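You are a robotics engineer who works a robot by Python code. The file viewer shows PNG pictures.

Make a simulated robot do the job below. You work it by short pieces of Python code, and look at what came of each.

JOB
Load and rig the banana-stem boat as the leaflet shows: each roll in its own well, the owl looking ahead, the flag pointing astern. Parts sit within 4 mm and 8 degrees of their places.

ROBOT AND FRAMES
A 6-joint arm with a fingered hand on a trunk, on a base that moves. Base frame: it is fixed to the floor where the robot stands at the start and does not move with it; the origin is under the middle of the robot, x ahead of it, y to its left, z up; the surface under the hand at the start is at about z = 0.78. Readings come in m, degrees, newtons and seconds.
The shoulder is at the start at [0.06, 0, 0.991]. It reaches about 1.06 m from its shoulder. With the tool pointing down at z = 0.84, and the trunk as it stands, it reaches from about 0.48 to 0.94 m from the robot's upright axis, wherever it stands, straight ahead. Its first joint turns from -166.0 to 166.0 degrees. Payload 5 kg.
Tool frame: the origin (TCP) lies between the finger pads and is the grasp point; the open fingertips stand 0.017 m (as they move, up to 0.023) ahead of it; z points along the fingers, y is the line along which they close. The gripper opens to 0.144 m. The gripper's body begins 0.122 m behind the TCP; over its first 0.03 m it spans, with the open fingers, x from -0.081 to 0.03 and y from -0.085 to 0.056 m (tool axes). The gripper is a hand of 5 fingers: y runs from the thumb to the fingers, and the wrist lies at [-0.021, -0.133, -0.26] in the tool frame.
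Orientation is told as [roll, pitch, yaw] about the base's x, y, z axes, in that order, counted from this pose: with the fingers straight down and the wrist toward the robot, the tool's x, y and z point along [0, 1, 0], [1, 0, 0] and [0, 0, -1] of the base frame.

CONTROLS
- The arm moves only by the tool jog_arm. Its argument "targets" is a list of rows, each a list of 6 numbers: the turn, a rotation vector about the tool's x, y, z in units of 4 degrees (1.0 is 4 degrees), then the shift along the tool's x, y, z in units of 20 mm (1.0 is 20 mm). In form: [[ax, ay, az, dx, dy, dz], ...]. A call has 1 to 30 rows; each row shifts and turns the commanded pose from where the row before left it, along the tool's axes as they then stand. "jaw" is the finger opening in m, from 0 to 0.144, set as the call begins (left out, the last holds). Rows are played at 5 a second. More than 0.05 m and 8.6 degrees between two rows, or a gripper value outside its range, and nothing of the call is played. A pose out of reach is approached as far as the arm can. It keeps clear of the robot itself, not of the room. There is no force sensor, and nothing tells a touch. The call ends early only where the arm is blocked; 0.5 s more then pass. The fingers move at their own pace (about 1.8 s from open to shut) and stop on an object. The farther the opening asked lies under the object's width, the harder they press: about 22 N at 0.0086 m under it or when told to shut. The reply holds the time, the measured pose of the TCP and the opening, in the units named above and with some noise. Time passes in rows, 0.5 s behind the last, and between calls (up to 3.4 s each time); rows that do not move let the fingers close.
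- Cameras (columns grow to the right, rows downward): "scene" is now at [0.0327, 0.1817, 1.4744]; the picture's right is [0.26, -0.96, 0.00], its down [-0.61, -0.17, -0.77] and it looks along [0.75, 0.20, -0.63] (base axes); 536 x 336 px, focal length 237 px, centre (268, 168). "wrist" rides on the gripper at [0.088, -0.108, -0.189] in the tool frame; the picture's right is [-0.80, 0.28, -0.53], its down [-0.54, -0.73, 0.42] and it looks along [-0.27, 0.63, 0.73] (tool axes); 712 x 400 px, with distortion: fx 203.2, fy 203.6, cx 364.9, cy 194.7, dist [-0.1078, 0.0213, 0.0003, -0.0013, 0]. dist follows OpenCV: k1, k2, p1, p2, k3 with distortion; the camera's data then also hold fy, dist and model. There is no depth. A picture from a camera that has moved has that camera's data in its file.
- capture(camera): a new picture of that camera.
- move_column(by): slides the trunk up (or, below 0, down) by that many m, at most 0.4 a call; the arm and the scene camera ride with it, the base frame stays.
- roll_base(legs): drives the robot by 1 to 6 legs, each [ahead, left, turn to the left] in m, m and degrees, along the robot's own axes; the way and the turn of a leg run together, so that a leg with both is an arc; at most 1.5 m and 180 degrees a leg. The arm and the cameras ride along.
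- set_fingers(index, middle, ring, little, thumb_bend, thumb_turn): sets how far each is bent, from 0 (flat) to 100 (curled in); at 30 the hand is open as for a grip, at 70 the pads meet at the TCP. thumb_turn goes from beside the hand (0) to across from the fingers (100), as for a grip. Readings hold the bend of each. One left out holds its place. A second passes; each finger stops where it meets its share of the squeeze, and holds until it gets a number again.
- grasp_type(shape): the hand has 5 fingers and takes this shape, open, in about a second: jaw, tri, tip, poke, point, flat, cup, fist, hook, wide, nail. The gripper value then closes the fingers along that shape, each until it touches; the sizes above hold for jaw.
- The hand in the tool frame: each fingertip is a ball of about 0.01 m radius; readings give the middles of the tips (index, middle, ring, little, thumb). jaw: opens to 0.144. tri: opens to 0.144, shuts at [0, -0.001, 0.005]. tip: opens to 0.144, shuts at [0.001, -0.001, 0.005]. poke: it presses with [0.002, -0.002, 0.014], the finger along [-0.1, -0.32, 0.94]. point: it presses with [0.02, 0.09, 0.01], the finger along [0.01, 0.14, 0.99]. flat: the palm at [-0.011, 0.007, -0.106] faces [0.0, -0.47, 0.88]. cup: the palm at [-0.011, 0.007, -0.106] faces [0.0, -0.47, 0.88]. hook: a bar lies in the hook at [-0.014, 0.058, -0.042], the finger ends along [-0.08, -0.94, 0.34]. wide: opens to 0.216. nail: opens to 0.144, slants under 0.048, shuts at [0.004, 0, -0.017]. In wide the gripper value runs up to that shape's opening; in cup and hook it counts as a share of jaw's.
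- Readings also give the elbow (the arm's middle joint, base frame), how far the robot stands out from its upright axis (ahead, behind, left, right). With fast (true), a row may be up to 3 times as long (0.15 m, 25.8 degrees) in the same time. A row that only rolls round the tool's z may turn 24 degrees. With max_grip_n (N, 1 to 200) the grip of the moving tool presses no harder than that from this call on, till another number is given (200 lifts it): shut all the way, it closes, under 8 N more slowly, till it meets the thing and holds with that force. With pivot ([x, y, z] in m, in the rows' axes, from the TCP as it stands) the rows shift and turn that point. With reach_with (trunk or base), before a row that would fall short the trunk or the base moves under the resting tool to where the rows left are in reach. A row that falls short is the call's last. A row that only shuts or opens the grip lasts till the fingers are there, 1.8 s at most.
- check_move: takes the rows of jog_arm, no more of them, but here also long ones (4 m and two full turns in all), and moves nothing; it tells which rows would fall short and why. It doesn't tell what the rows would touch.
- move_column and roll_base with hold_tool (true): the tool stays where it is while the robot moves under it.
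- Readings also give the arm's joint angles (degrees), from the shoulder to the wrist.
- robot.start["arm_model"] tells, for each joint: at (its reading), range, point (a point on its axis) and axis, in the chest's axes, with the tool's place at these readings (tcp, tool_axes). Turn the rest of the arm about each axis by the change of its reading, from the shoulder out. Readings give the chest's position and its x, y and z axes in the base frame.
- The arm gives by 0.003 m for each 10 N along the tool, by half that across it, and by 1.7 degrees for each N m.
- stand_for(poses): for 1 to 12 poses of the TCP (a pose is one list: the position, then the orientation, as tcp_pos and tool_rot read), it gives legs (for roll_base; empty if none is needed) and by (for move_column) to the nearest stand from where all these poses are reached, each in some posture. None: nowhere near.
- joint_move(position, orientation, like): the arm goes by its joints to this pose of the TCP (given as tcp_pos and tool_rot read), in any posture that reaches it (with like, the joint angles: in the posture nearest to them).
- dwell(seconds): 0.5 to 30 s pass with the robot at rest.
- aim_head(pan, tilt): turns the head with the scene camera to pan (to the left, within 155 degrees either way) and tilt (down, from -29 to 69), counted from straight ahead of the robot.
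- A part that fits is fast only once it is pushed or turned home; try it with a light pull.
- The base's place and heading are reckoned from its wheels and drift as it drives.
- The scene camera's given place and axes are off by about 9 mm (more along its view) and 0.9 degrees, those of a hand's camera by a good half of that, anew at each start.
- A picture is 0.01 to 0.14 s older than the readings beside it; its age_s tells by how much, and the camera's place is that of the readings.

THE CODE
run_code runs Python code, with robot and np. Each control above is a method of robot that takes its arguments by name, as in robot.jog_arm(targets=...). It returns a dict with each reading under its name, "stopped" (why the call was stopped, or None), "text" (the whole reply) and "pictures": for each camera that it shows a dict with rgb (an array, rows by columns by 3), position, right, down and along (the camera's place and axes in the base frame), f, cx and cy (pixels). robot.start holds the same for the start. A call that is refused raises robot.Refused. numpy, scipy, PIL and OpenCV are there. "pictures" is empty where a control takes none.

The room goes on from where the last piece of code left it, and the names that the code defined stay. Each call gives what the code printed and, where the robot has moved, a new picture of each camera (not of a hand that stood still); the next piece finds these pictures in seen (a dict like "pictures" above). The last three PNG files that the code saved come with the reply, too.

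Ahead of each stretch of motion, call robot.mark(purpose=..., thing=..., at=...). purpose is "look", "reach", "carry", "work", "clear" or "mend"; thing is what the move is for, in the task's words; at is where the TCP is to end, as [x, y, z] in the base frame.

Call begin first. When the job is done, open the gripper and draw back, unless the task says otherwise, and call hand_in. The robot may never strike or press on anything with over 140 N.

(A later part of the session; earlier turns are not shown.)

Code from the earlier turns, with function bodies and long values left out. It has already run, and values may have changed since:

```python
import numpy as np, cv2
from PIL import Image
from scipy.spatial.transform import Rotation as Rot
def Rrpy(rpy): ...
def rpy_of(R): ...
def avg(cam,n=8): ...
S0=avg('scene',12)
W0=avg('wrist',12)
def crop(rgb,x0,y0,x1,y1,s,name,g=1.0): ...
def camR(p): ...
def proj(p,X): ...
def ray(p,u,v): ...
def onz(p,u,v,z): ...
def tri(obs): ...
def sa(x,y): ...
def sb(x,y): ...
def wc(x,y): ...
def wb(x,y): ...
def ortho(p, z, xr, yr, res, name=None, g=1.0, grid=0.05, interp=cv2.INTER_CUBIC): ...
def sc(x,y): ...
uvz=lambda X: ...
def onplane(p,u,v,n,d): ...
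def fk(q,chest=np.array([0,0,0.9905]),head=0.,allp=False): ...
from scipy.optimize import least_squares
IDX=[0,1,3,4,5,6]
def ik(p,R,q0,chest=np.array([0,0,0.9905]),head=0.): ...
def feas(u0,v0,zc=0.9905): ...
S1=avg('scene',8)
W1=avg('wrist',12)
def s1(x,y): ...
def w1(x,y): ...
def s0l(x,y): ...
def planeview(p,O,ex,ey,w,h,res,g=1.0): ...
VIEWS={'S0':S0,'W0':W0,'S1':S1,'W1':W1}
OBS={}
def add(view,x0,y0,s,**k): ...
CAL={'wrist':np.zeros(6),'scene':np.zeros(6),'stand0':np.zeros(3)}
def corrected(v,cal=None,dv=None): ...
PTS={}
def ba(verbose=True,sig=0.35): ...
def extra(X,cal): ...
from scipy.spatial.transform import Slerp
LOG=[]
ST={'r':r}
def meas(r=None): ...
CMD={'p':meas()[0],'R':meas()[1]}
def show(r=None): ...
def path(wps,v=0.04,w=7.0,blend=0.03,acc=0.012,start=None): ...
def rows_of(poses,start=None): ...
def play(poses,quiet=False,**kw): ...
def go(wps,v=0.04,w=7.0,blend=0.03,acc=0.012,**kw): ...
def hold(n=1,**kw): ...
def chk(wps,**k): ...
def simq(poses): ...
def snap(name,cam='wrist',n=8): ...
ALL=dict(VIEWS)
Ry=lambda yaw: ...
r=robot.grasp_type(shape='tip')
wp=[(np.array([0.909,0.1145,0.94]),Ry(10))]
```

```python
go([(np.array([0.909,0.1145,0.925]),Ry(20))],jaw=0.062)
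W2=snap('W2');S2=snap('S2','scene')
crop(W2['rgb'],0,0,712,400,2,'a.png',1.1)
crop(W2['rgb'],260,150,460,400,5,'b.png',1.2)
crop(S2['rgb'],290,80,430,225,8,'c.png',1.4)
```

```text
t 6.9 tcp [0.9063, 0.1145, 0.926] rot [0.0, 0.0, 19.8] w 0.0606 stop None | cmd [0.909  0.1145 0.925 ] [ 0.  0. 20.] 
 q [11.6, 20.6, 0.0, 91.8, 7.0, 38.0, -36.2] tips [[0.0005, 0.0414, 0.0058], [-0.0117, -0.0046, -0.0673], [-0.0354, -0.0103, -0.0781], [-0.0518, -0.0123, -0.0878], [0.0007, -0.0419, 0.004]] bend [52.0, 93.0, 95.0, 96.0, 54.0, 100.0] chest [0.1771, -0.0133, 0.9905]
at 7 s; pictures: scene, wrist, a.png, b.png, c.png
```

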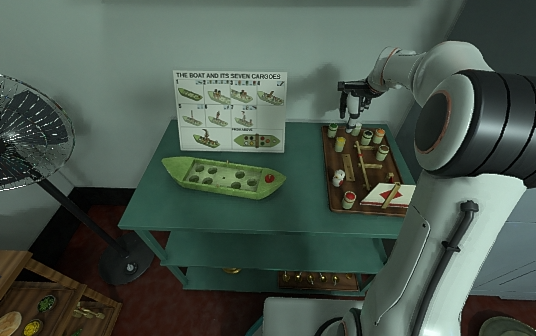

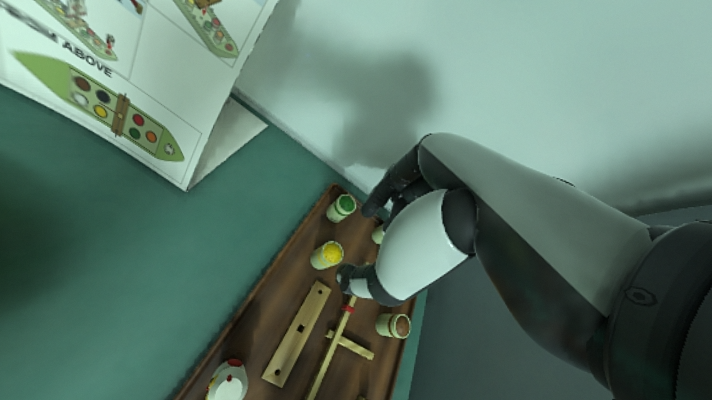

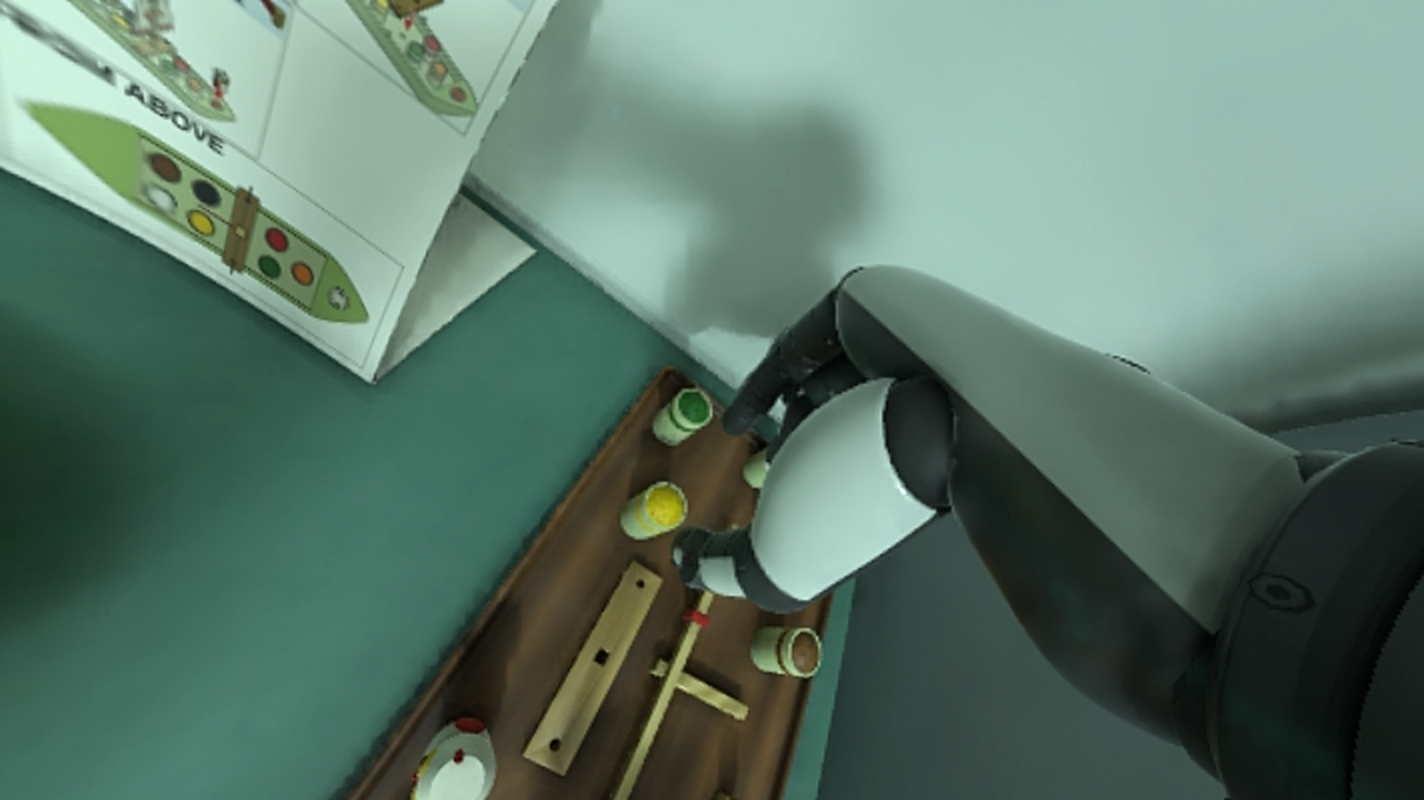

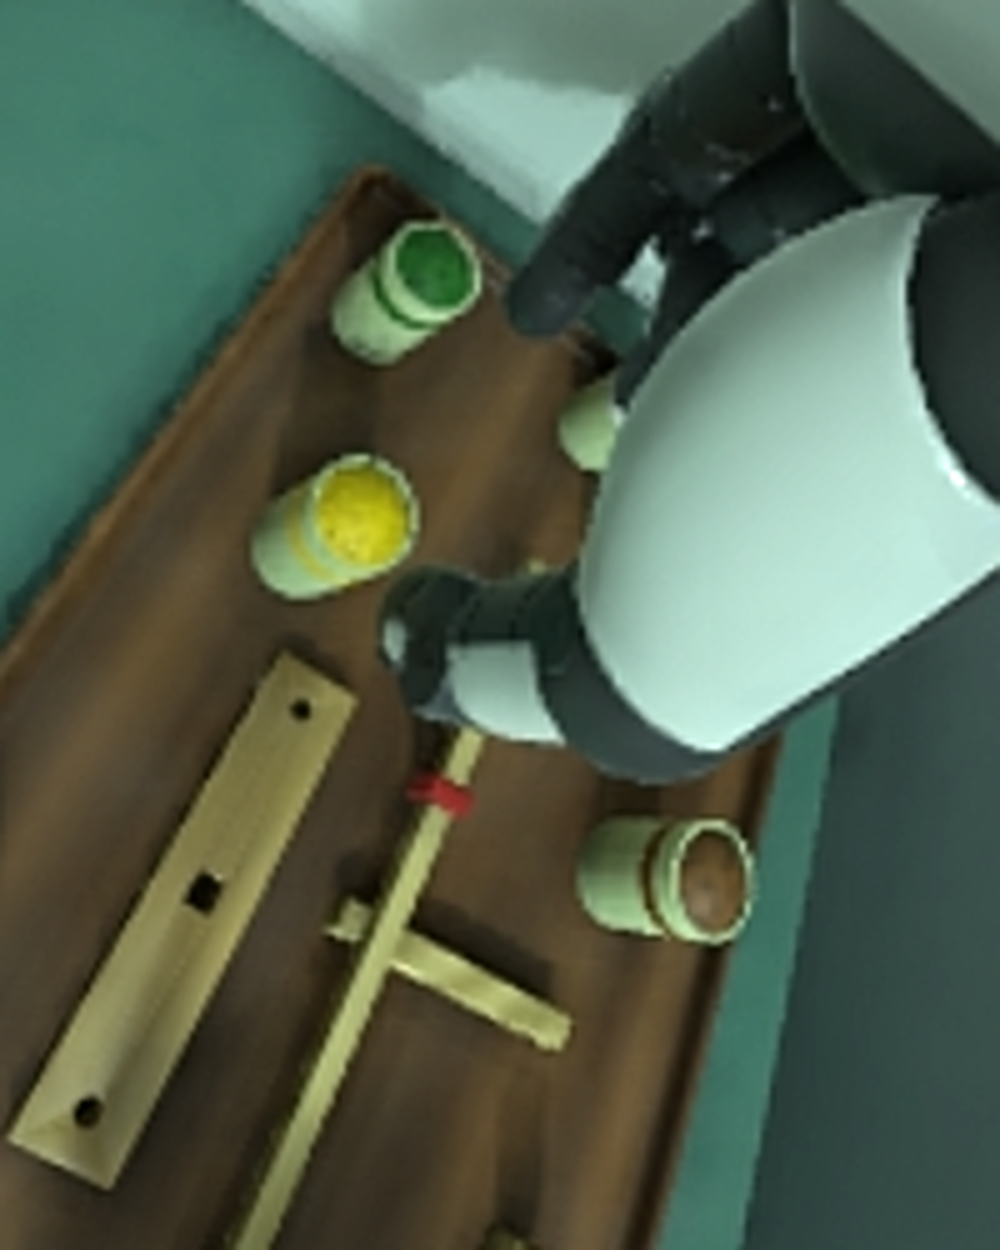

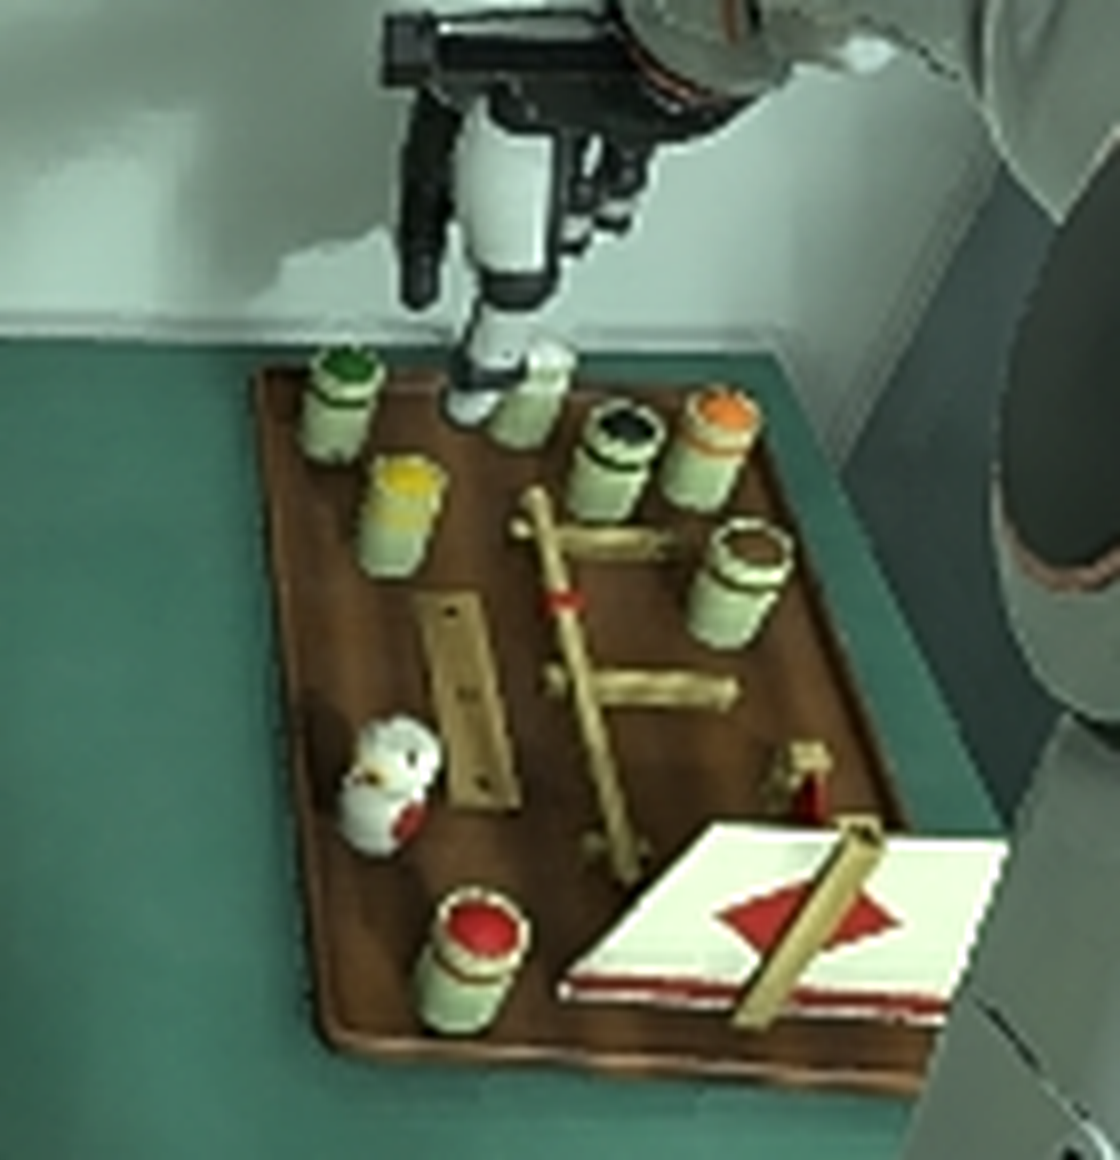

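```python
VIEWS['W2']=W2;VIEWS['S2']=S2
add('W2',260,150,5,r_green=(435,270),r_yellow=(365,517),r_brown=(711,881),th1=(301,709),th0=(204,892),th2=(87,1112),collar=(443,795))
add('W2',0,0,2,leafBR=(376,383),l_brown=(165,167),l_black=(206,192),l_yel=(201,222),l_red=(277,239),l_green=(269,266),l_or=(302,273),l_stern=(21,104),l_bow=(369,321))
add('S2',290,80,8,r_green=(348,367),r_yellow=(408,478),r_black=(626,427),r_orange=(725,413),r_brown=(754,548),r_red=(483,925),th1=(451,611),th0=(469,693),th2=(483,782),collar=(563,601),sailtop=(860,832),sailBL=(556,997),sailTL=(715,822),flagtop=(808,756),mastfar=(535,494),mastnear=(629,876))
del OBS['sailBL']['W1']
ba()
def draw(v,x0,y0,x1,y1,s,name,pts=(),curves=(),g=1.2):
    a=np.clip(v['rgbf'][y0:y1,x0:x1]*g,0,255).astype(np.uint8)
    im=np.array(Image.fromarray(a).resize((int((x1-x0)*s),int((y1-y0)*s)),Image.LANCZOS))
    for X in pts:
        u=(proj(v,X)[0]-[x0,y0])*s; cv2.drawMarker(im,(int(u[0]),int(u[1])),(255,0,255),cv2.MARKER_CROSS,9,1)
    for C in curves:
        u=(proj(v,C)-[x0,y0])*s
        for q in u:
            if np.all(np.abs(q)<1e4): cv2.circle(im,(int(q[0]),int(q[1])),1,(255,0,255),-1)
    if name: Image.fromarray(im).save(name)
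    return im
def circ(c,r,n=(0,0,1),k=36):
    n=np.array(n,float);n/=np.linalg.norm(n);a=np.cross(n,[1,0,0] if abs(n[0])<.9 else [0,1,0]);a/=np.linalg.norm(a);b=np.cross(n,a);t=np.linspace(0,2*np.pi,k,endpoint=False)
    return np.array(c)+r*(np.outer(np.cos(t),a)+np.outer(np.sin(t),b))
def ball(v,c,r=0.01): return circ(c,r,np.array(c)-v['position'])
def tipsW(v): return v['tcp']+v['tips']@v['Rt'].T
T=tipsW(W2);y=PTS['r_yellow']
draw(W2,295,185,405,305,10,'a.png',curves=[ball(W2,T[0]),ball(W2,T[4]),circ(y,0.015),circ([y[0],y[1],0.79],0.015),circ(PTS['r_green'],0.015)],g=1.5);
draw(S2,315,100,385,165,14,'b.png',curves=[ball(S2,T[0]),ball(S2,T[4]),circ(y,0.015),circ([y[0],y[1],0.79],0.015)],g=1.5);
```

```text
wrist [-0.01  0.15 -0.15] [ 2.5  1.5 -0.6] +- [0.15 0.17 0.2 ] [3.6 3.1 3.2]
scene [ 0.07 -0.6  -0.28] [-5.8  2.1  5.4] +- [0.17 0.21 0.21] [3.9 3.7 3.5]
stand0 [ 0.004  -0.0031  0.003 ]
S0 rms 0.26 []
W0 rms 0.19 []
S1 rms 0.17 []
W1 rms 0.27 [('l_bow', [0.8, 1.1])]
W2 rms 0.14 []
S2 rms 0.19 []
      hole [0.6129 0.4771 0.8094] [3.1 3.4 4. ] 4
     w_red [0.6437 0.4296 0.8093] [3.2 3.4 4. ] 4
   w_green [0.5946 0.4226 0.8094] [3.1 3.3 4. ] 4
  w_orange [0.6261 0.3765 0.8093] [3.2 3.3 4. ] 4
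   w_black [0.6299 0.5318 0.8093] [3.1 3.5 4. ] 4
  w_yellow [0.581  0.5252 0.8094] [3.1 3.5 4. ] 4
   w_brown [0.6232 0.5807 0.8094] [3.1 3.6 4. ] 3
      disc [0.635  0.3146 0.8445] [3.2 3.3 4.2] 4
    leafBR [0.8241 0.3162 0.7877] [3.3 3.4 4. ] 5
    leafBL [0.7028 0.7193 0.7887] [3.4 4.2 4.2] 3
   w_white [0.5741 0.5741 0.8093] [3.1 3.6 4. ] 2
   l_brown [0.8043 0.4688 0.8394] [3.2 3.3 3.9] 5
   l_black [0.8101 0.4488 0.8401] [3.2 3.3 3.9] 5
     l_yel [0.8002 0.446  0.8213] [3.2 3.4 3.9] 5
     l_red [0.8224 0.4072 0.8398] [3.3 3.4 3.9] 5
   l_green [0.8123 0.4035 0.8228] [3.3 3.4 3.9] 5
      l_or [0.8232 0.3857 0.8312] [3.3 3.4 3.9] 5
   l_stern [0.7846 0.5151 0.8301] [3.2 3.3 3.9] 5
     l_bow [0.8372 0.3374 0.8307] [3.3 3.4 3.9] 5
  r_yellow [0.9052 0.1142 0.8464] [3.7 3.6 4.1] 6
       th1 [0.8691 0.0797 0.8011] [3.6 3.6 4. ] 6
       th0 [0.8162 0.0665 0.8011] [3.5 3.6 4. ] 5
   sailtop [ 0.6806 -0.0601  0.9139] [3.8 3.8 4.2] 5
    sailTR [ 0.6937 -0.1121  0.9117] [3.9 3.9 4.3] 3
    sailBL [0.6618 0.0129 0.7962] [4.8 3.8 6.3] 4
    trayFL [0.6109 0.096  0.8001] [3.4 3.5 4.5] 4
    trayFR [ 0.6741 -0.1528  0.7999] [4.  4.1 4.5] 3
   flagtop [ 0.7994 -0.0737  0.8289] [4.3 4.1 4.9] 3
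   r_white [1.0233 0.0625 0.8462] [4.8 3.9 4.2] 3
   r_black [0.9797 0.0179 0.8462] [4.6 3.9 4.2] 3
  r_orange [ 1.0051 -0.0283  0.8462] [4.8 4.1 4.2] 3
   r_brown [ 0.9081 -0.0434  0.8461] [3.9 4.  4.1] 3
     r_red [0.6478 0.0529 0.8465] [3.5 3.5 4.2] 4
       th2 [0.7631 0.0539 0.8013] [3.5 3.6 3.9] 5
    sailTL [ 0.669  -0.0108  0.9122] [6.1 4.1 7. ] 3
    collar [0.8784 0.032  0.8143] [3.7 3.7 4.2] 5
   mastfar [0.9258 0.0543 0.8364] [22.9  4.9 18. ] 4
  mastnear [ 0.7146 -0.0073  0.8165] [6.6 4.1 8. ] 4
   r_green [0.9826 0.1537 0.8459] [3.9 3.6 4.2] 4
at 7 s; pictures: a.png, b.png
```

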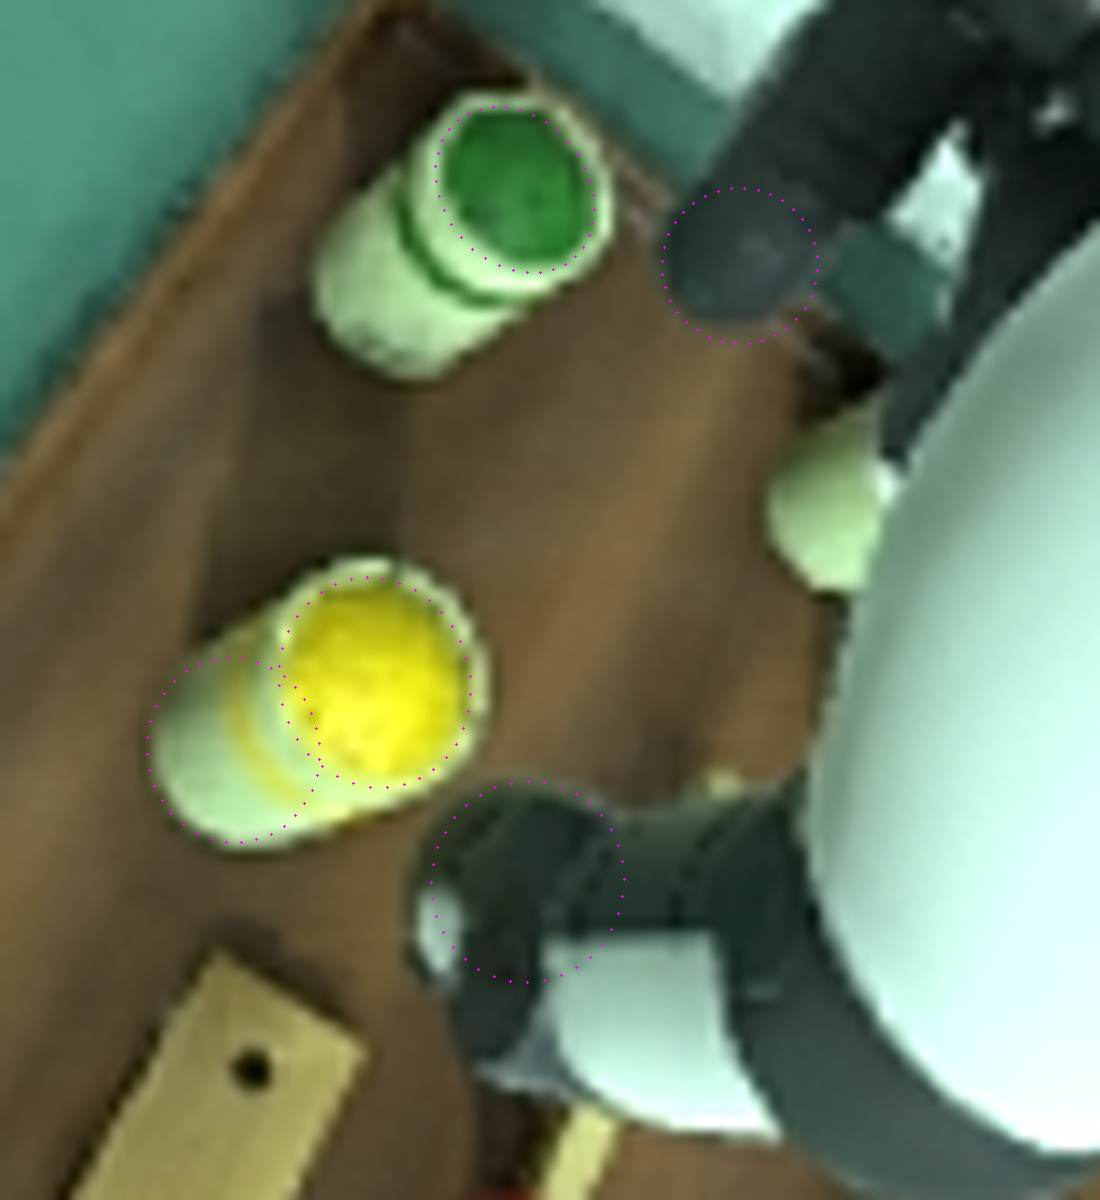

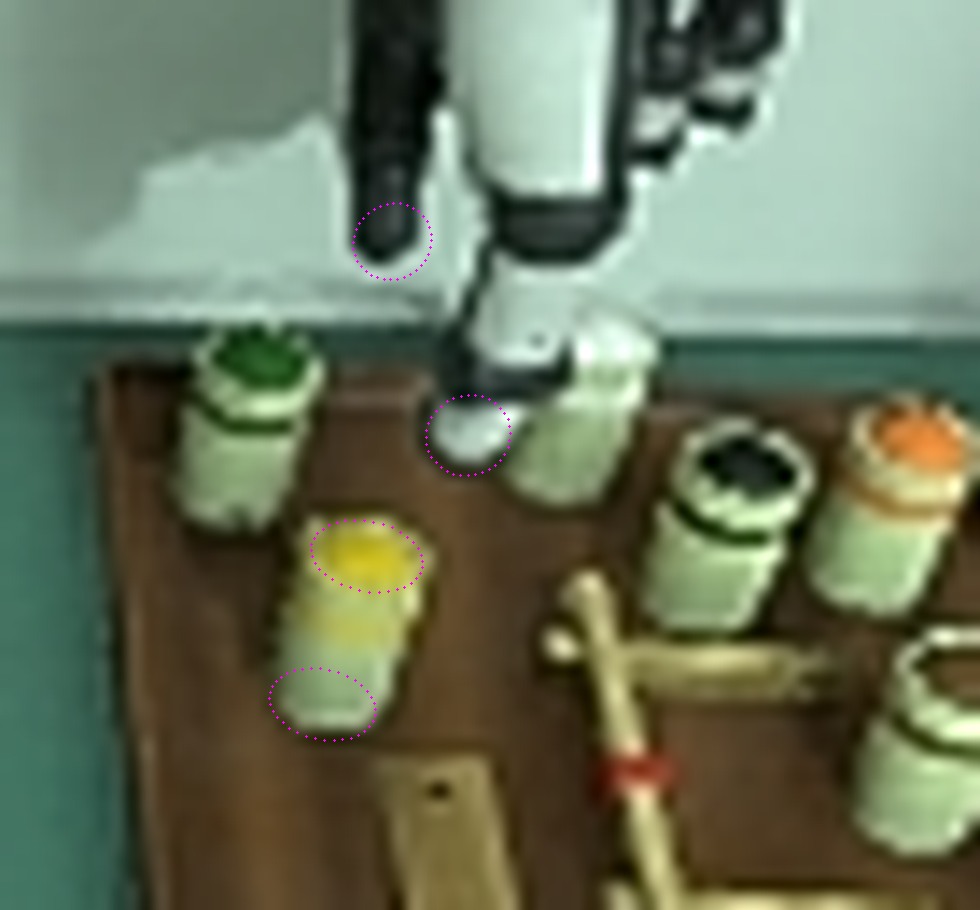

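```python
KNOWN=[('W2',tipsW(W2)[0],(295+73.5,185+25.6),0.7),('S2',tipsW(W2)[0],(315+384/14,100+233/14),0.5),('S2',tipsW(W2)[4],(315+470/14,100+432/14),0.5)]
_extra0=extra
def extra(X,cal):
    out=list(_extra0(X,cal))
    for k,P3,uv,s in KNOWN: out+=list((proj(corrected(ALL[k],cal),P3)[0]-uv)/s)
    return np.array(out)
add('W1',0,70,5.5,gPA=(679,157),gPF=(1290,678),gSF=(1012,908),dowP=(996,394),dowS=(598,595),peg=(1261,818))
add('W0',0,0,6,gPF=(1212,735),gSF=(978,950),dowP=(788,468),dowS=(333,648),peg=(1212,814))
add('S1',155,145,10,gPA=(394,146),gPF=(1077,243),gSF=(1013,470),dowP=(727,160),dowS=(626,400),peg=(1150,308))
ba()
def boatframe():
    ws=['w_white','w_brown','w_yellow','w_black','w_green','w_red','w_orange']
    a=(PTS['w_green']+PTS['w_red'])/2-(PTS['w_white']+PTS['w_brown'])/2;a[2]=0;a/=np.linalg.norm(a)
    return PTS['hole'].copy(),np.array([a,np.cross([0,0,1],a),[0,0,1]]).T
BO,BR=boatframe();print(BO,np.degrees(np.arctan2(BR[1,0],BR[0,0])))
for n in PTS:
    if n[:2]=='w_' or n in('gPA','gPF','gSF','dowP','dowS','peg','disc'): print(n,((PTS[n]-BO)@BR*1e3).round(1))
cs=[]
for n in PTS:
    if n[:2]=='w_': cs+=[circ(PTS[n],0.018),circ(PTS[n]-[0,0,0.016],0.018,k=24)]
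draw(W1,40,100,230,230,7.5,'a.png',curves=cs);
```

```text
wrist [-0.07  0.2  -0.17] [2.7 2.6 0. ] +- [0.14 0.16 0.19] [1.1 1.  2.8]
scene [-0.01 -0.45 -0.3 ] [-7.   2.2  5.8] +- [0.16 0.19 0.19] [3.  2.5 2.9]
stand0 [ 0.0046 -0.0029  0.0033]
S0 rms 0.26 []
W0 rms 0.22 []
S1 rms 0.21 []
W1 rms 0.28 [('l_bow', [0.8, 1.1])]
W2 rms 0.14 []
S2 rms 0.19 []
      hole [0.613  0.4758 0.8081] [2.1 1.7 3. ] 4
     w_red [0.6439 0.4284 0.808 ] [2.1 1.6 3. ] 4
   w_green [0.5948 0.4214 0.8081] [2.  1.6 3. ] 4
  w_orange [0.6263 0.3753 0.808 ] [2.1 1.4 3. ] 4
   w_black [0.6301 0.5304 0.808 ] [2.2 1.9 3. ] 4
  w_yellow [0.5812 0.5239 0.8081] [2.1 2.  3. ] 4
   w_brown [0.6233 0.5794 0.8081] [2.2 2.2 3. ] 3
      disc [0.635  0.3133 0.8435] [2.1 1.4 3.1] 4
    leafBR [0.8242 0.3147 0.7865] [2.2 1.2 2.8] 5
    leafBL [0.7029 0.7176 0.7875] [2.6 3.  3.1] 3
   w_white [0.5742 0.5729 0.808 ] [2.2 2.2 3. ] 2
   l_brown [0.8045 0.4674 0.8381] [2.2 1.4 2.7] 5
   l_black [0.8103 0.4475 0.8388] [2.2 1.4 2.7] 5
     l_yel [0.8004 0.4446 0.82  ] [2.2 1.4 2.7] 5
     l_red [0.8226 0.4058 0.8385] [2.2 1.3 2.7] 5
   l_green [0.8124 0.4022 0.8216] [2.2 1.3 2.7] 5
      l_or [0.8234 0.3843 0.8299] [2.2 1.3 2.7] 5
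   l_stern [0.7849 0.5138 0.8287] [2.3 1.5 2.8] 5
     l_bow [0.8374 0.336  0.8296] [2.2 1.2 2.7] 5
  r_yellow [0.9051 0.1127 0.8457] [2.5 1.  2.7] 6
       th1 [0.869  0.0781 0.8004] [2.4 1.1 2.6] 6
       th0 [0.8161 0.065  0.8004] [2.3 1.2 2.6] 5
   sailtop [ 0.6801 -0.061   0.9138] [2.5 1.7 3. ] 5
    sailTR [ 0.6933 -0.1132  0.9116] [2.6 2.  3. ] 3
    sailBL [0.6621 0.0115 0.795 ] [4.  1.9 5.6] 4
    trayFL [0.6107 0.0948 0.7997] [2.2 1.4 3.3] 4
    trayFR [ 0.6737 -0.1542  0.7995] [2.7 2.2 3.4] 3
   flagtop [ 0.799  -0.0751  0.8286] [3.2 2.  3.8] 3
   r_white [1.0233 0.061  0.8454] [3.8 1.4 2.9] 3
   r_black [0.9798 0.0164 0.8455] [3.6 1.4 2.9] 3
  r_orange [ 1.0053 -0.03    0.8454] [3.7 1.6 2.9] 3
   r_brown [ 0.9081 -0.0451  0.8453] [2.6 1.6 2.7] 3
     r_red [0.6478 0.0517 0.8457] [2.4 1.4 2.9] 4
       th2 [0.763  0.0524 0.8006] [2.2 1.2 2.6] 5
    sailTL [ 0.6691 -0.012   0.9115] [5.4 2.6 6.3] 3
    collar [0.8783 0.0305 0.8136] [2.5 1.3 2.8] 5
   mastfar [0.9259 0.0528 0.8355] [22.8  3.3 17.7] 4
  mastnear [ 0.715  -0.0088  0.8153] [6.  2.4 7.4] 4
   r_green [0.9825 0.1522 0.8451] [2.9 1.1 2.8] 4
       gPA [0.6489 0.6146 0.8195] [2.4 3.1 3.8] 2
       gPF [0.681  0.3557 0.8219] [2.4 1.7 3.8] 3
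       gSF [0.5779 0.3423 0.8227] [2.  1.7 3.9] 3
      dowP [0.6666 0.4826 0.8386] [2.3 2.3 3.5] 3
      dowS [0.5578 0.4689 0.8374] [2.1 2.1 3.3] 3
       peg [0.636  0.314  0.8565] [2.2 1.4 3.3] 3
[0.613  0.4758 0.8081] -82.24096569281598
w_red [51.2 24.2 -0.1]
w_green [ 51.5 -25.4   0. ]
w_orange [101.4  -0.4  -0.1]
w_black [-51.8  24.3  -0.1]
w_yellow [-51.9 -25.    0. ]
w_brown [-101.3   24.1    0. ]
disc [164.   -0.2  35.4]
w_white [-101.4  -25.4   -0. ]
gPA [-132.7   54.3   11.4]
gPF [128.1  51.1  13.8]
gSF [127.6 -52.8  14.6]
dowP [ 0.5 54.  30.5]
dowS [ -0.6 -55.6  29.3]
peg [163.5   0.9  48.4]
at 7 s; pictures: a.png
```

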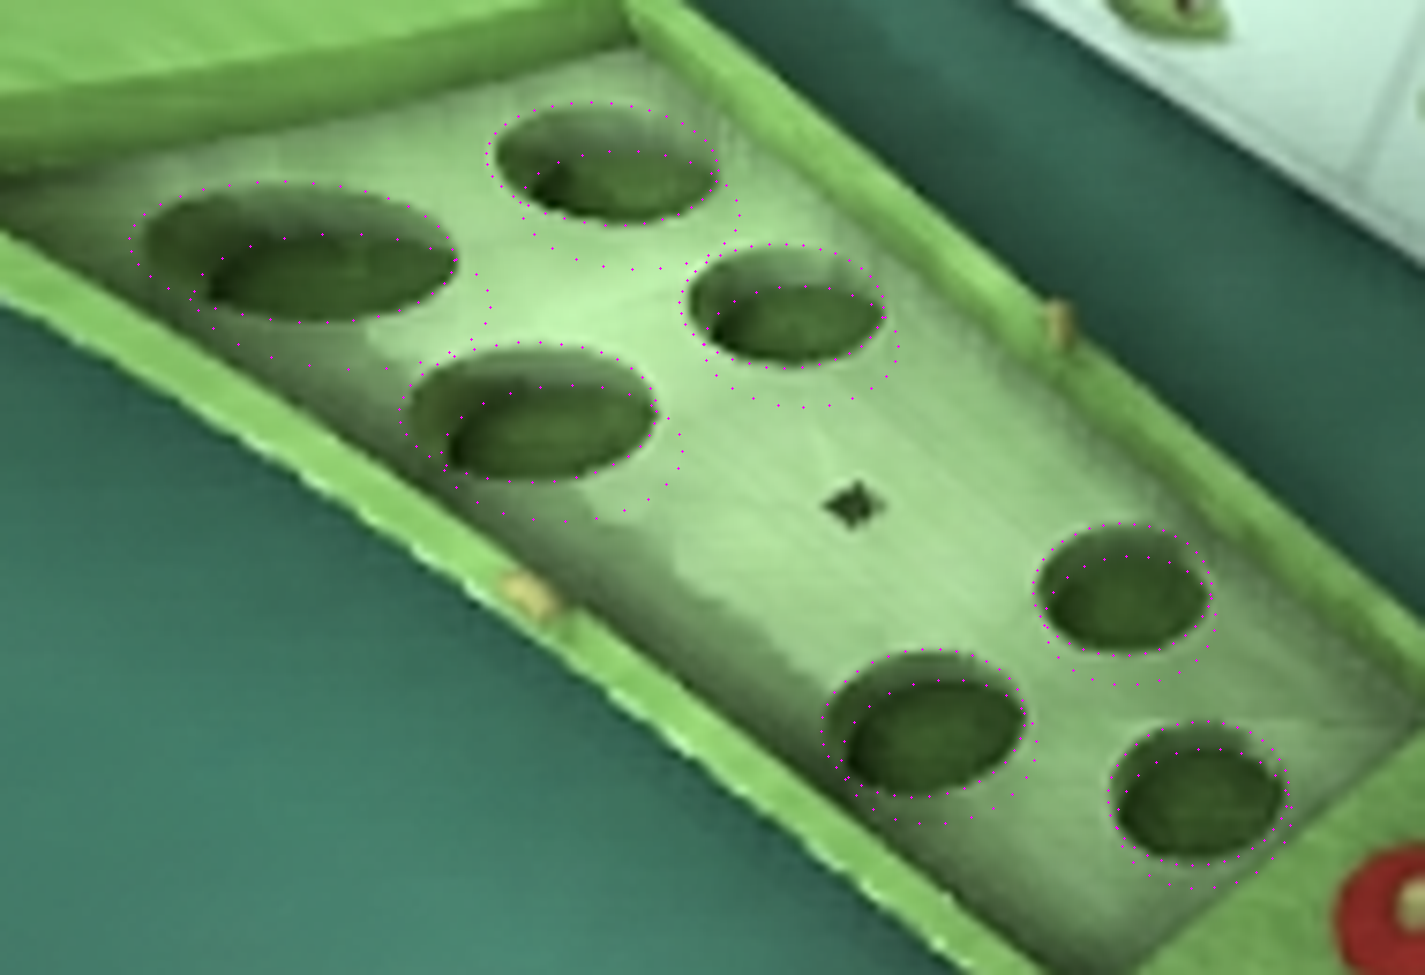

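```python
def resync():
    # take the measured pose as the reference of the commanded one (free air only)
    CMD['p'],CMD['R']=meas()
resync()
y=PTS['r_yellow']
go([(np.array([y[0],y[1],0.88]),Ry(20)),(np.array([y[0],y[1],0.840]),Ry(20),0.02)])
W3=snap('W3');T=tipsW(W3)
draw(W3,300,170,420,300,9,'a.png',curves=[ball(W3,T[0]),ball(W3,T[4]),circ(y,0.0175),circ([y[0],y[1],0.792],0.015),circ(PTS['r_green'],0.0175)],g=1.5);
crop(W3['rgb'],220,130,460,400,4.5,'b.png',1.3)
```

```text
t 8.5 tcp [0.9062, 0.1137, 0.838] rot [0.0, 0.1, 19.8] w 0.0606 stop None | cmd [0.9051 0.1127 0.84  ] [ 0.  0. 20.] 
 q [11.7, 26.0, 0.0, 97.0, 17.3, 26.4, -41.2] tips [[0.0005, 0.0414, 0.0058], [-0.0117, -0.0046, -0.0673], [-0.0354, -0.0103, -0.0781], [-0.0518, -0.0123, -0.0878], [0.0007, -0.0419, 0.004]] bend [52.0, 93.0, 95.0, 96.0, 54.0, 100.0] chest [0.1773, -0.0133, 0.9905]
at 9 s; pictures: scene, wrist, a.png, b.png
```

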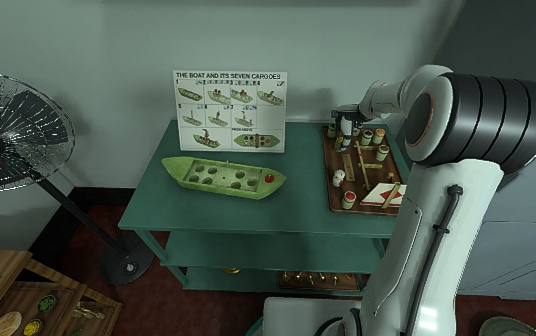

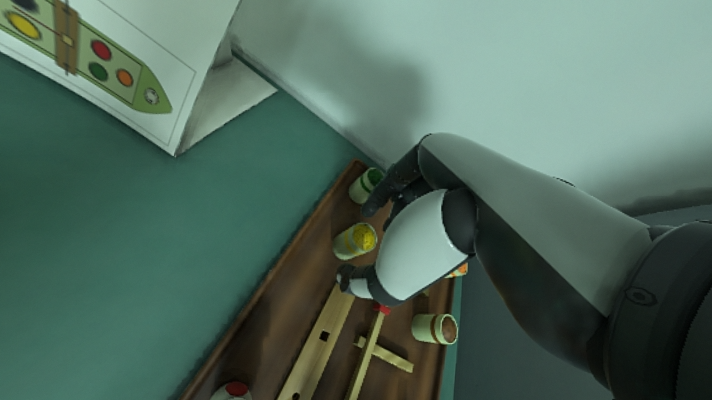

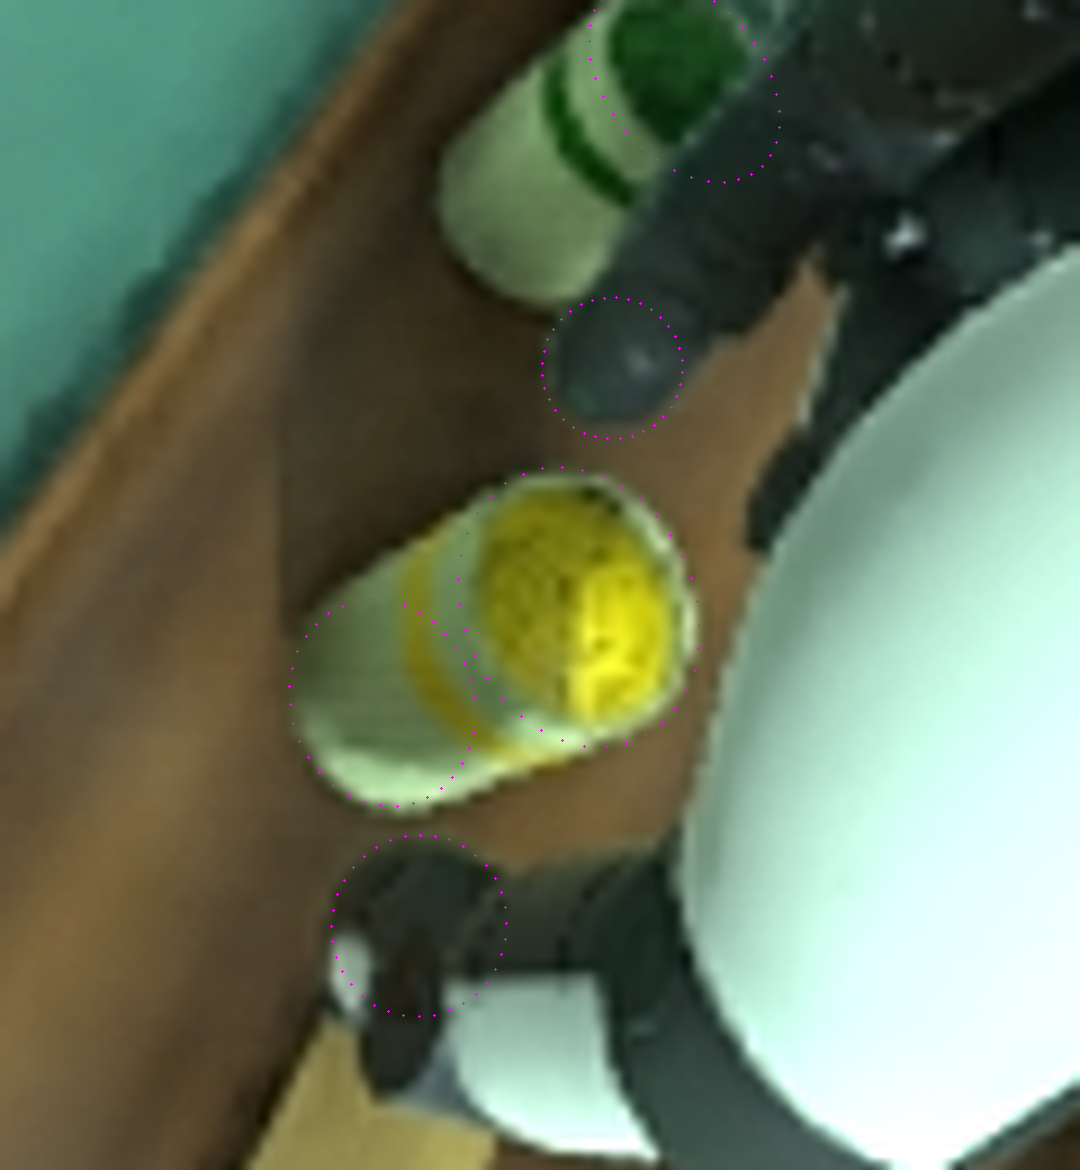

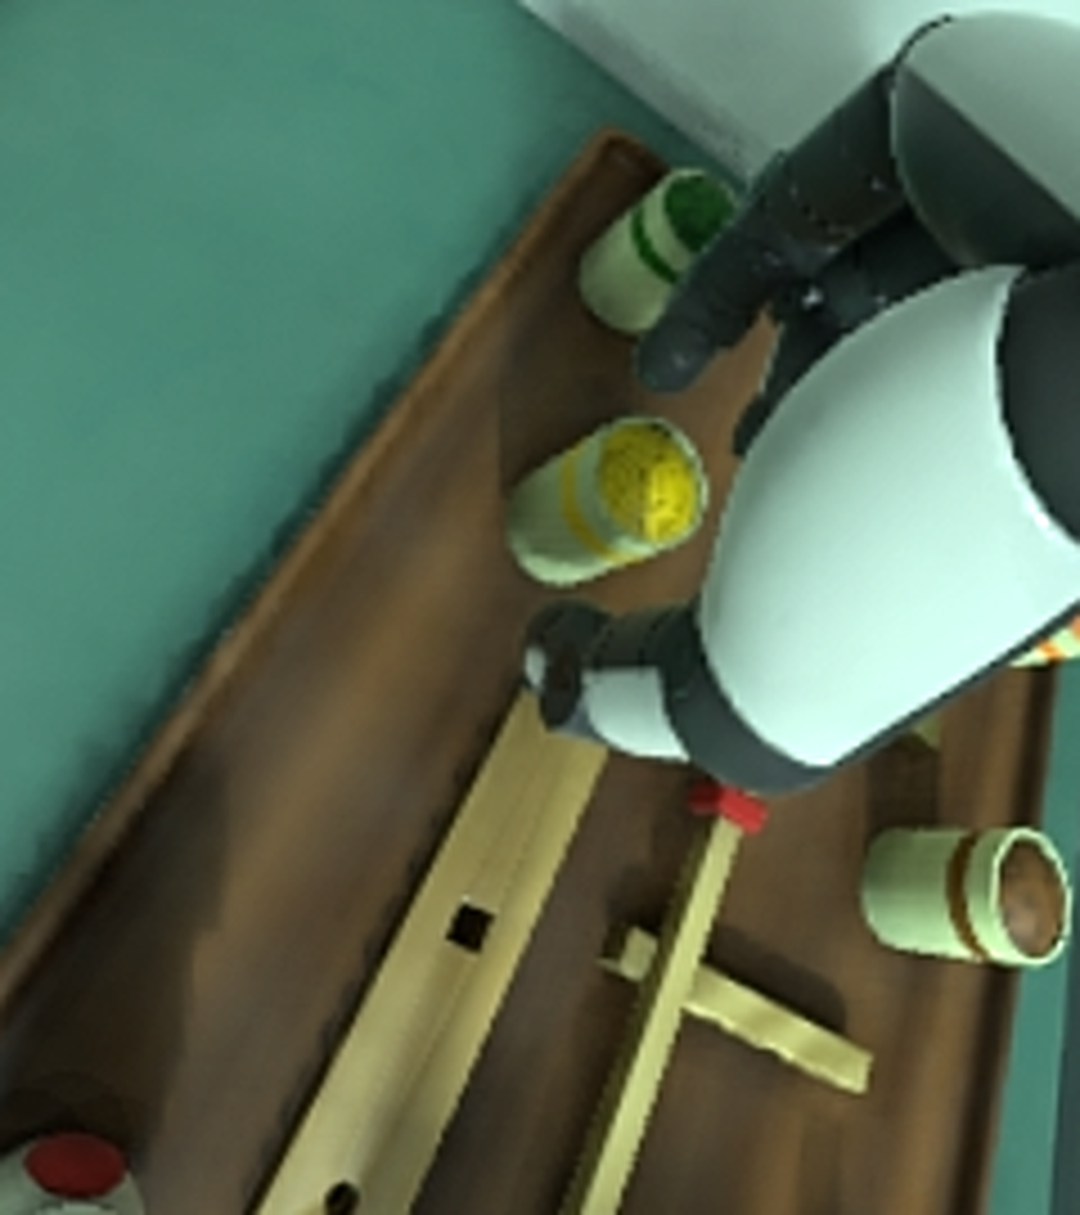

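```python
robot.mark(purpose="reach",thing="yellow roll",at=[0.905,0.113,0.84])
hold(1,jaw=0.0,max_grip_n=8)
W4=snap('W4');T=tipsW(W4)
draw(W4,300,170,420,300,9,'a.png',curves=[ball(W4,T[0]),ball(W4,T[4]),circ(y,0.0175),circ([y[0],y[1],0.792],0.015)],g=1.5);
```

```text
t 10.6 tcp [0.9061, 0.1137, 0.838] rot [0.0, 0.1, 19.8] w 0.0259 stop None | cmd [0.9051 0.1127 0.84  ] [ 0.  0. 20.] 
 q [11.7, 26.0, 0.0, 97.1, 17.3, 26.4, -41.2] tips [[-0.0002, 0.0208, 0.0066], [-0.0117, -0.0055, -0.0759], [-0.035, -0.0104, -0.0874], [-0.0507, -0.0102, -0.0946], [0.0, -0.0275, 0.0047]] bend [63.0, 97.0, 99.0, 100.0, 61.0, 100.0] chest [0.1773, -0.0133, 0.9904]
at 11 s; pictures: scene, wrist, a.png
```

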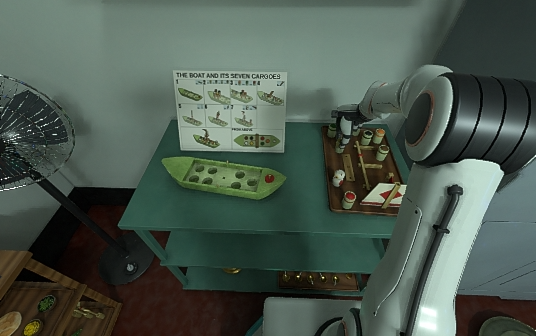

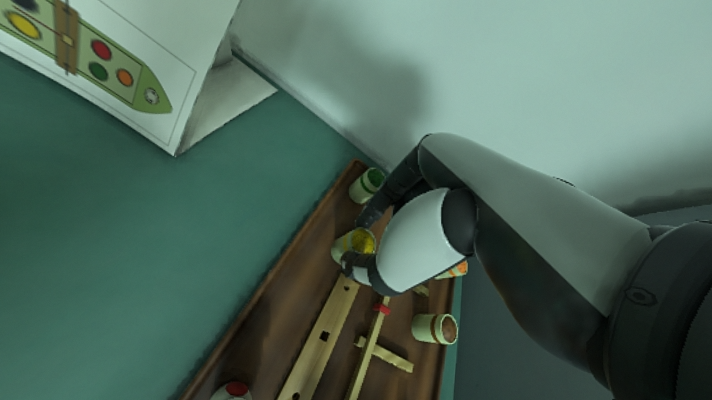

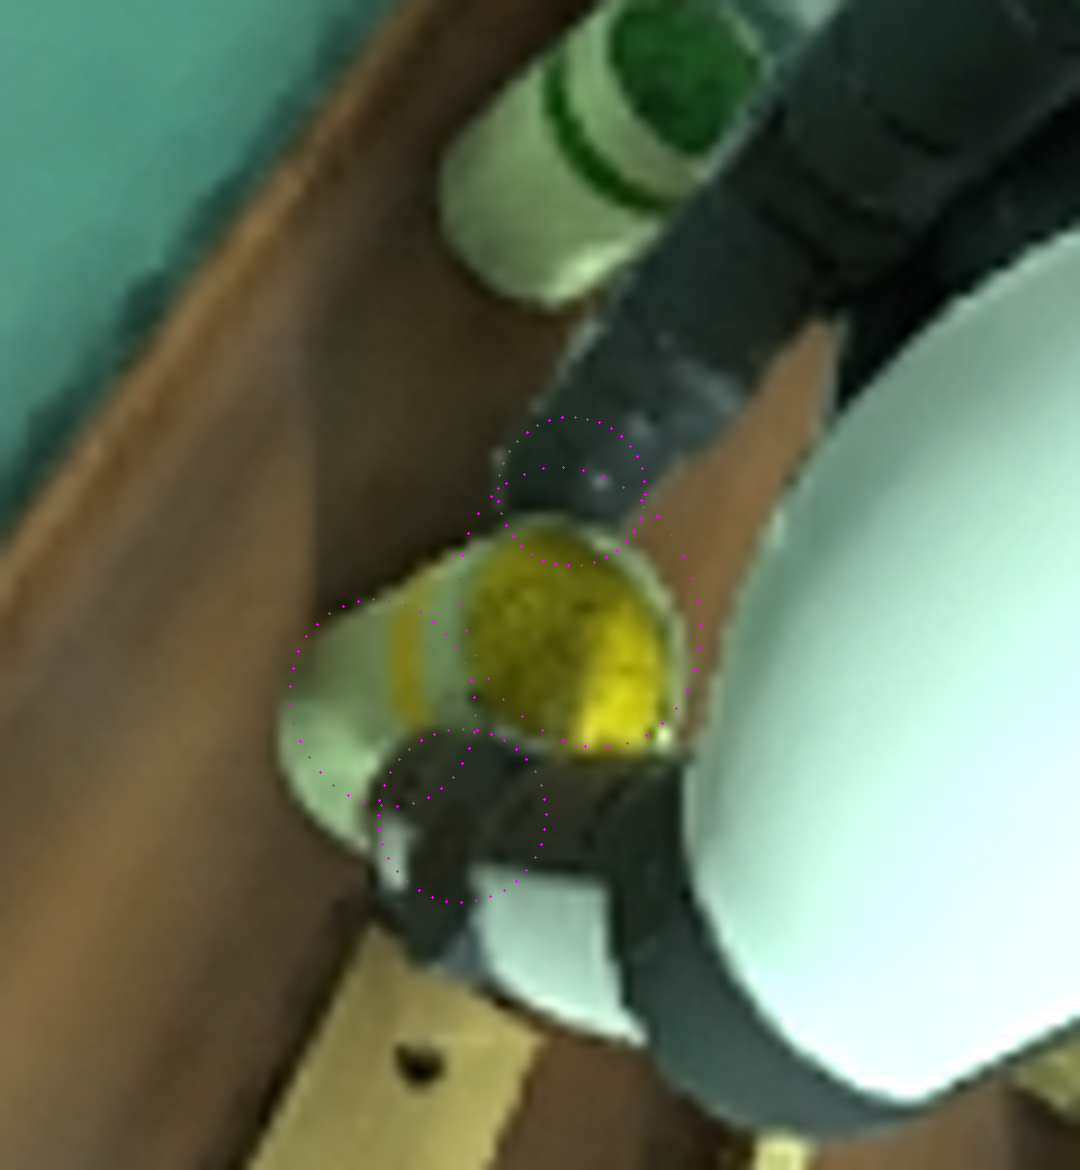

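```python
from scipy.ndimage import map_coordinates
def samp(v,uv,key='rgbf'):
    return np.stack([map_coordinates(v[key][...,c],[uv[...,1]-.5,uv[...,0]-.5],order=3,mode='nearest') for c in range(3)],-1)
def find_edges(v,uv,nrm,rng=2.5,wts=(.3,.5,.2),pol=-1,thr=6):
    # pol -1: signal falls along nrm; +1: rises; 0: any (colour gradient)
    t=np.arange(-rng-.5,rng+.51,0.125);S=samp(v,uv[:,None,:]+t[None,:,None]*nrm[:,None,:])
    D=S[:,8:]-S[:,:-8];tt=t[4:-4]
    G=np.linalg.norm(D,axis=2)/np.sqrt(3) if pol==0 else pol*(D@np.array(wts))
    Gw=G*np.exp(-0.5*(tt/(rng*1.2))**2);i=Gw.argmax(1);off=np.zeros(len(uv));st=G[np.arange(len(uv)),i]
    for k in range(len(uv)):
        j=i[k]
        while 0<j<len(tt)-1 and max(G[k,j-1],G[k,j+1])>G[k,j]: j+= 1 if G[k,j+1]>G[k,j-1] else -1
        i[k]=j;m=(np.abs(tt-tt[j])<=1.0);wv=np.clip(G[k,m]-0.5*G[k,j],0,None)+1e-9;off[k]=(tt[m]*wv).sum()/wv.sum()
    ok=(st>thr)&(i>0)&(i<len(tt)-1)&(uv[:,0]>2)&(uv[:,1]>2)&(uv[:,0]<v['rgbf'].shape[1]-2)&(uv[:,1]<v['rgbf'].shape[0]-2)
    return uv+off[:,None]*nrm,ok,st
def fit(model,x0,prior,iters=4,rng=(3,2.5,1.5,1.5),verbose=True,sig=0.3):
    """model(x)-> list of dict(v, P (n,3), T (n,3) tangents, O (n,3) outward dirs, opts)"""
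    x=np.array(x0,float);x0=x.copy()
    def geo(m):
        uv=proj(m['v'],m['P']);t=proj(m['v'],m['P']+1e-4*m['T'])-uv;n=np.c_[t[:,1],-t[:,0]];n/=np.linalg.norm(n,axis=1)[:,None]+1e-12
        o=proj(m['v'],m['P']+1e-4*m['O'])-uv;return uv,n*np.sign((n*o).sum(1))[:,None]
    for it in range(iters):
        E=[]
        for m in model(x):
            uv,n=geo(m);e,ok,st=find_edges(m['v'],uv,n,rng[min(it,len(rng)-1)],**m.get('o',{}))
            if 'mask' in m: ok&=m['mask'](uv)
            E.append((e,n,ok))
        def f(z):
            return np.concatenate([(((proj(m['v'],m['P'])-e)*n).sum(1)[ok])/sig for m,(e,n,ok) in zip(model(z),E)]+[(z-x0)/np.array(prior)])
        s=least_squares(f,x,loss='cauchy',f_scale=1.5,x_scale=np.minimum(prior,0.003));x=s.x
    sd=np.sqrt(np.diag(np.linalg.pinv(s.jac.T@s.jac)));res=s.fun[:-len(x)]*sig
    fit.E=[(m['v'],e[ok]) for m,(e,n,ok) in zip(model(x),E)];fit.M=model(x);fit.sd=sd
    if verbose: print('fit',x,'sd*1e3',(sd*1e3).round(2),'n',len(res),'mad px %.2f'%np.median(np.abs(res)))
    return x
def drawfit(v,x0,y0,x1,y1,s,name,g=1.4,curves=()):
    im=draw(v,x0,y0,x1,y1,s,None,curves=[m['P'] for m in fit.M if m['v'] is v]+list(curves),g=g)
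    for vv,e in fit.E:
        if vv is v:
            for q in (e-[x0,y0])*s: cv2.circle(im,(int(q[0]),int(q[1])),1,(0,255,255),-1)
    if name: Image.fromarray(im).save(name)
    return im
def arc(v,c,r,n=(0,0,1),a0=0,a1=360,k=24,**kw):
    # angle 0 points (in the circle's plane) toward the camera
    n=np.array(n,float);n/=np.linalg.norm(n);a=v['position']-c;a=a-n*(a@n);a/=np.linalg.norm(a);b=np.cross(n,a);t=np.radians(np.linspace(a0,a1,k))
    O=np.outer(np.cos(t),a)+np.outer(np.sin(t),b);return dict(v=v,P=np.array(c)+r*O,T=np.cross(n,O),O=O,**kw)
def seg(v,A,B,O,k=12,**kw):
    A=np.array(A,float);B=np.array(B,float);t=np.linspace(0,1,k)[:,None];d=(B-A)/np.linalg.norm(B-A)
    return dict(v=v,P=A+(B-A)*t,T=np.tile(d,(k,1)),O=np.tile(np.array(O,float),(k,1)),**kw)
def cone_sides(v,cb,ct,rb,rt,t0=.08,t1=.92,k=12,sides=(1,-1),**kw):
    n=(ct-cb)/np.linalg.norm(ct-cb);out=[]
    for sg in sides:
        pp=[]
        for t in (t0,t1):
            c=cb+(ct-cb)*t;r=rb+(rt-rb)*t;w=v['position']-c;h=w@n;a=w-n*h;d=np.linalg.norm(a);a/=d;b=np.cross(n,a)
            cs=np.clip((r+h*(rt-rb)/np.linalg.norm(ct-cb))/d,-1,1);O=cs*a+sg*np.sqrt(1-cs*cs)*b;pp.append(c+r*O)
        out.append(seg(v,pp[0],pp[1],O,k,**kw))
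    return out
GO=dict(wts=(0,.6,.4),pol=-1)
def roll_edges(v,cb,ct,rb,rt,**kw):
    n=ct-cb
    return [arc(v,cb,rb,n,-75,75,20,o=GO,**kw),arc(v,ct,rt,n,105,255,20,o=GO,**kw)]+cone_sides(v,cb,ct,rb,rt,o=GO,**kw)
def m_rolls(x):
    zb,zt,rb,rt=x[:4];out=[]
    for i,vs in enumerate([(W2,W3),(W2,W3)]):
        for v in vs: out+=roll_edges(v,np.r_[x[4+2*i:6+2*i],zb],np.r_[x[4+2*i:6+2*i],zt],rb,rt)
    return out
xr=fit(m_rolls,np.r_[0.792,0.845,0.015,0.017,PTS['r_yellow'][:2],PTS['r_brown'][:2]],[.01]*8)
a=drawfit(W3,325,215,385,270,10,None);b=drawfit(W3,405,300,465,355,10,None);c=drawfit(W2,300,228,360,283,10,None);d=drawfit(W2,365,300,425,355,10,None)
Image.fromarray(np.vstack([np.hstack([a,b]),np.hstack([c,d])])).save('a.png')
```

```text
fit [ 0.791   0.8416  0.0171  0.0173  0.9083  0.112   0.9111 -0.0489] sd*1e3 [0.62 0.49 0.12 0.1  0.33 0.13 0.32 0.49] n 243 mad px 0.19
at 11 s; pictures: a.png
```

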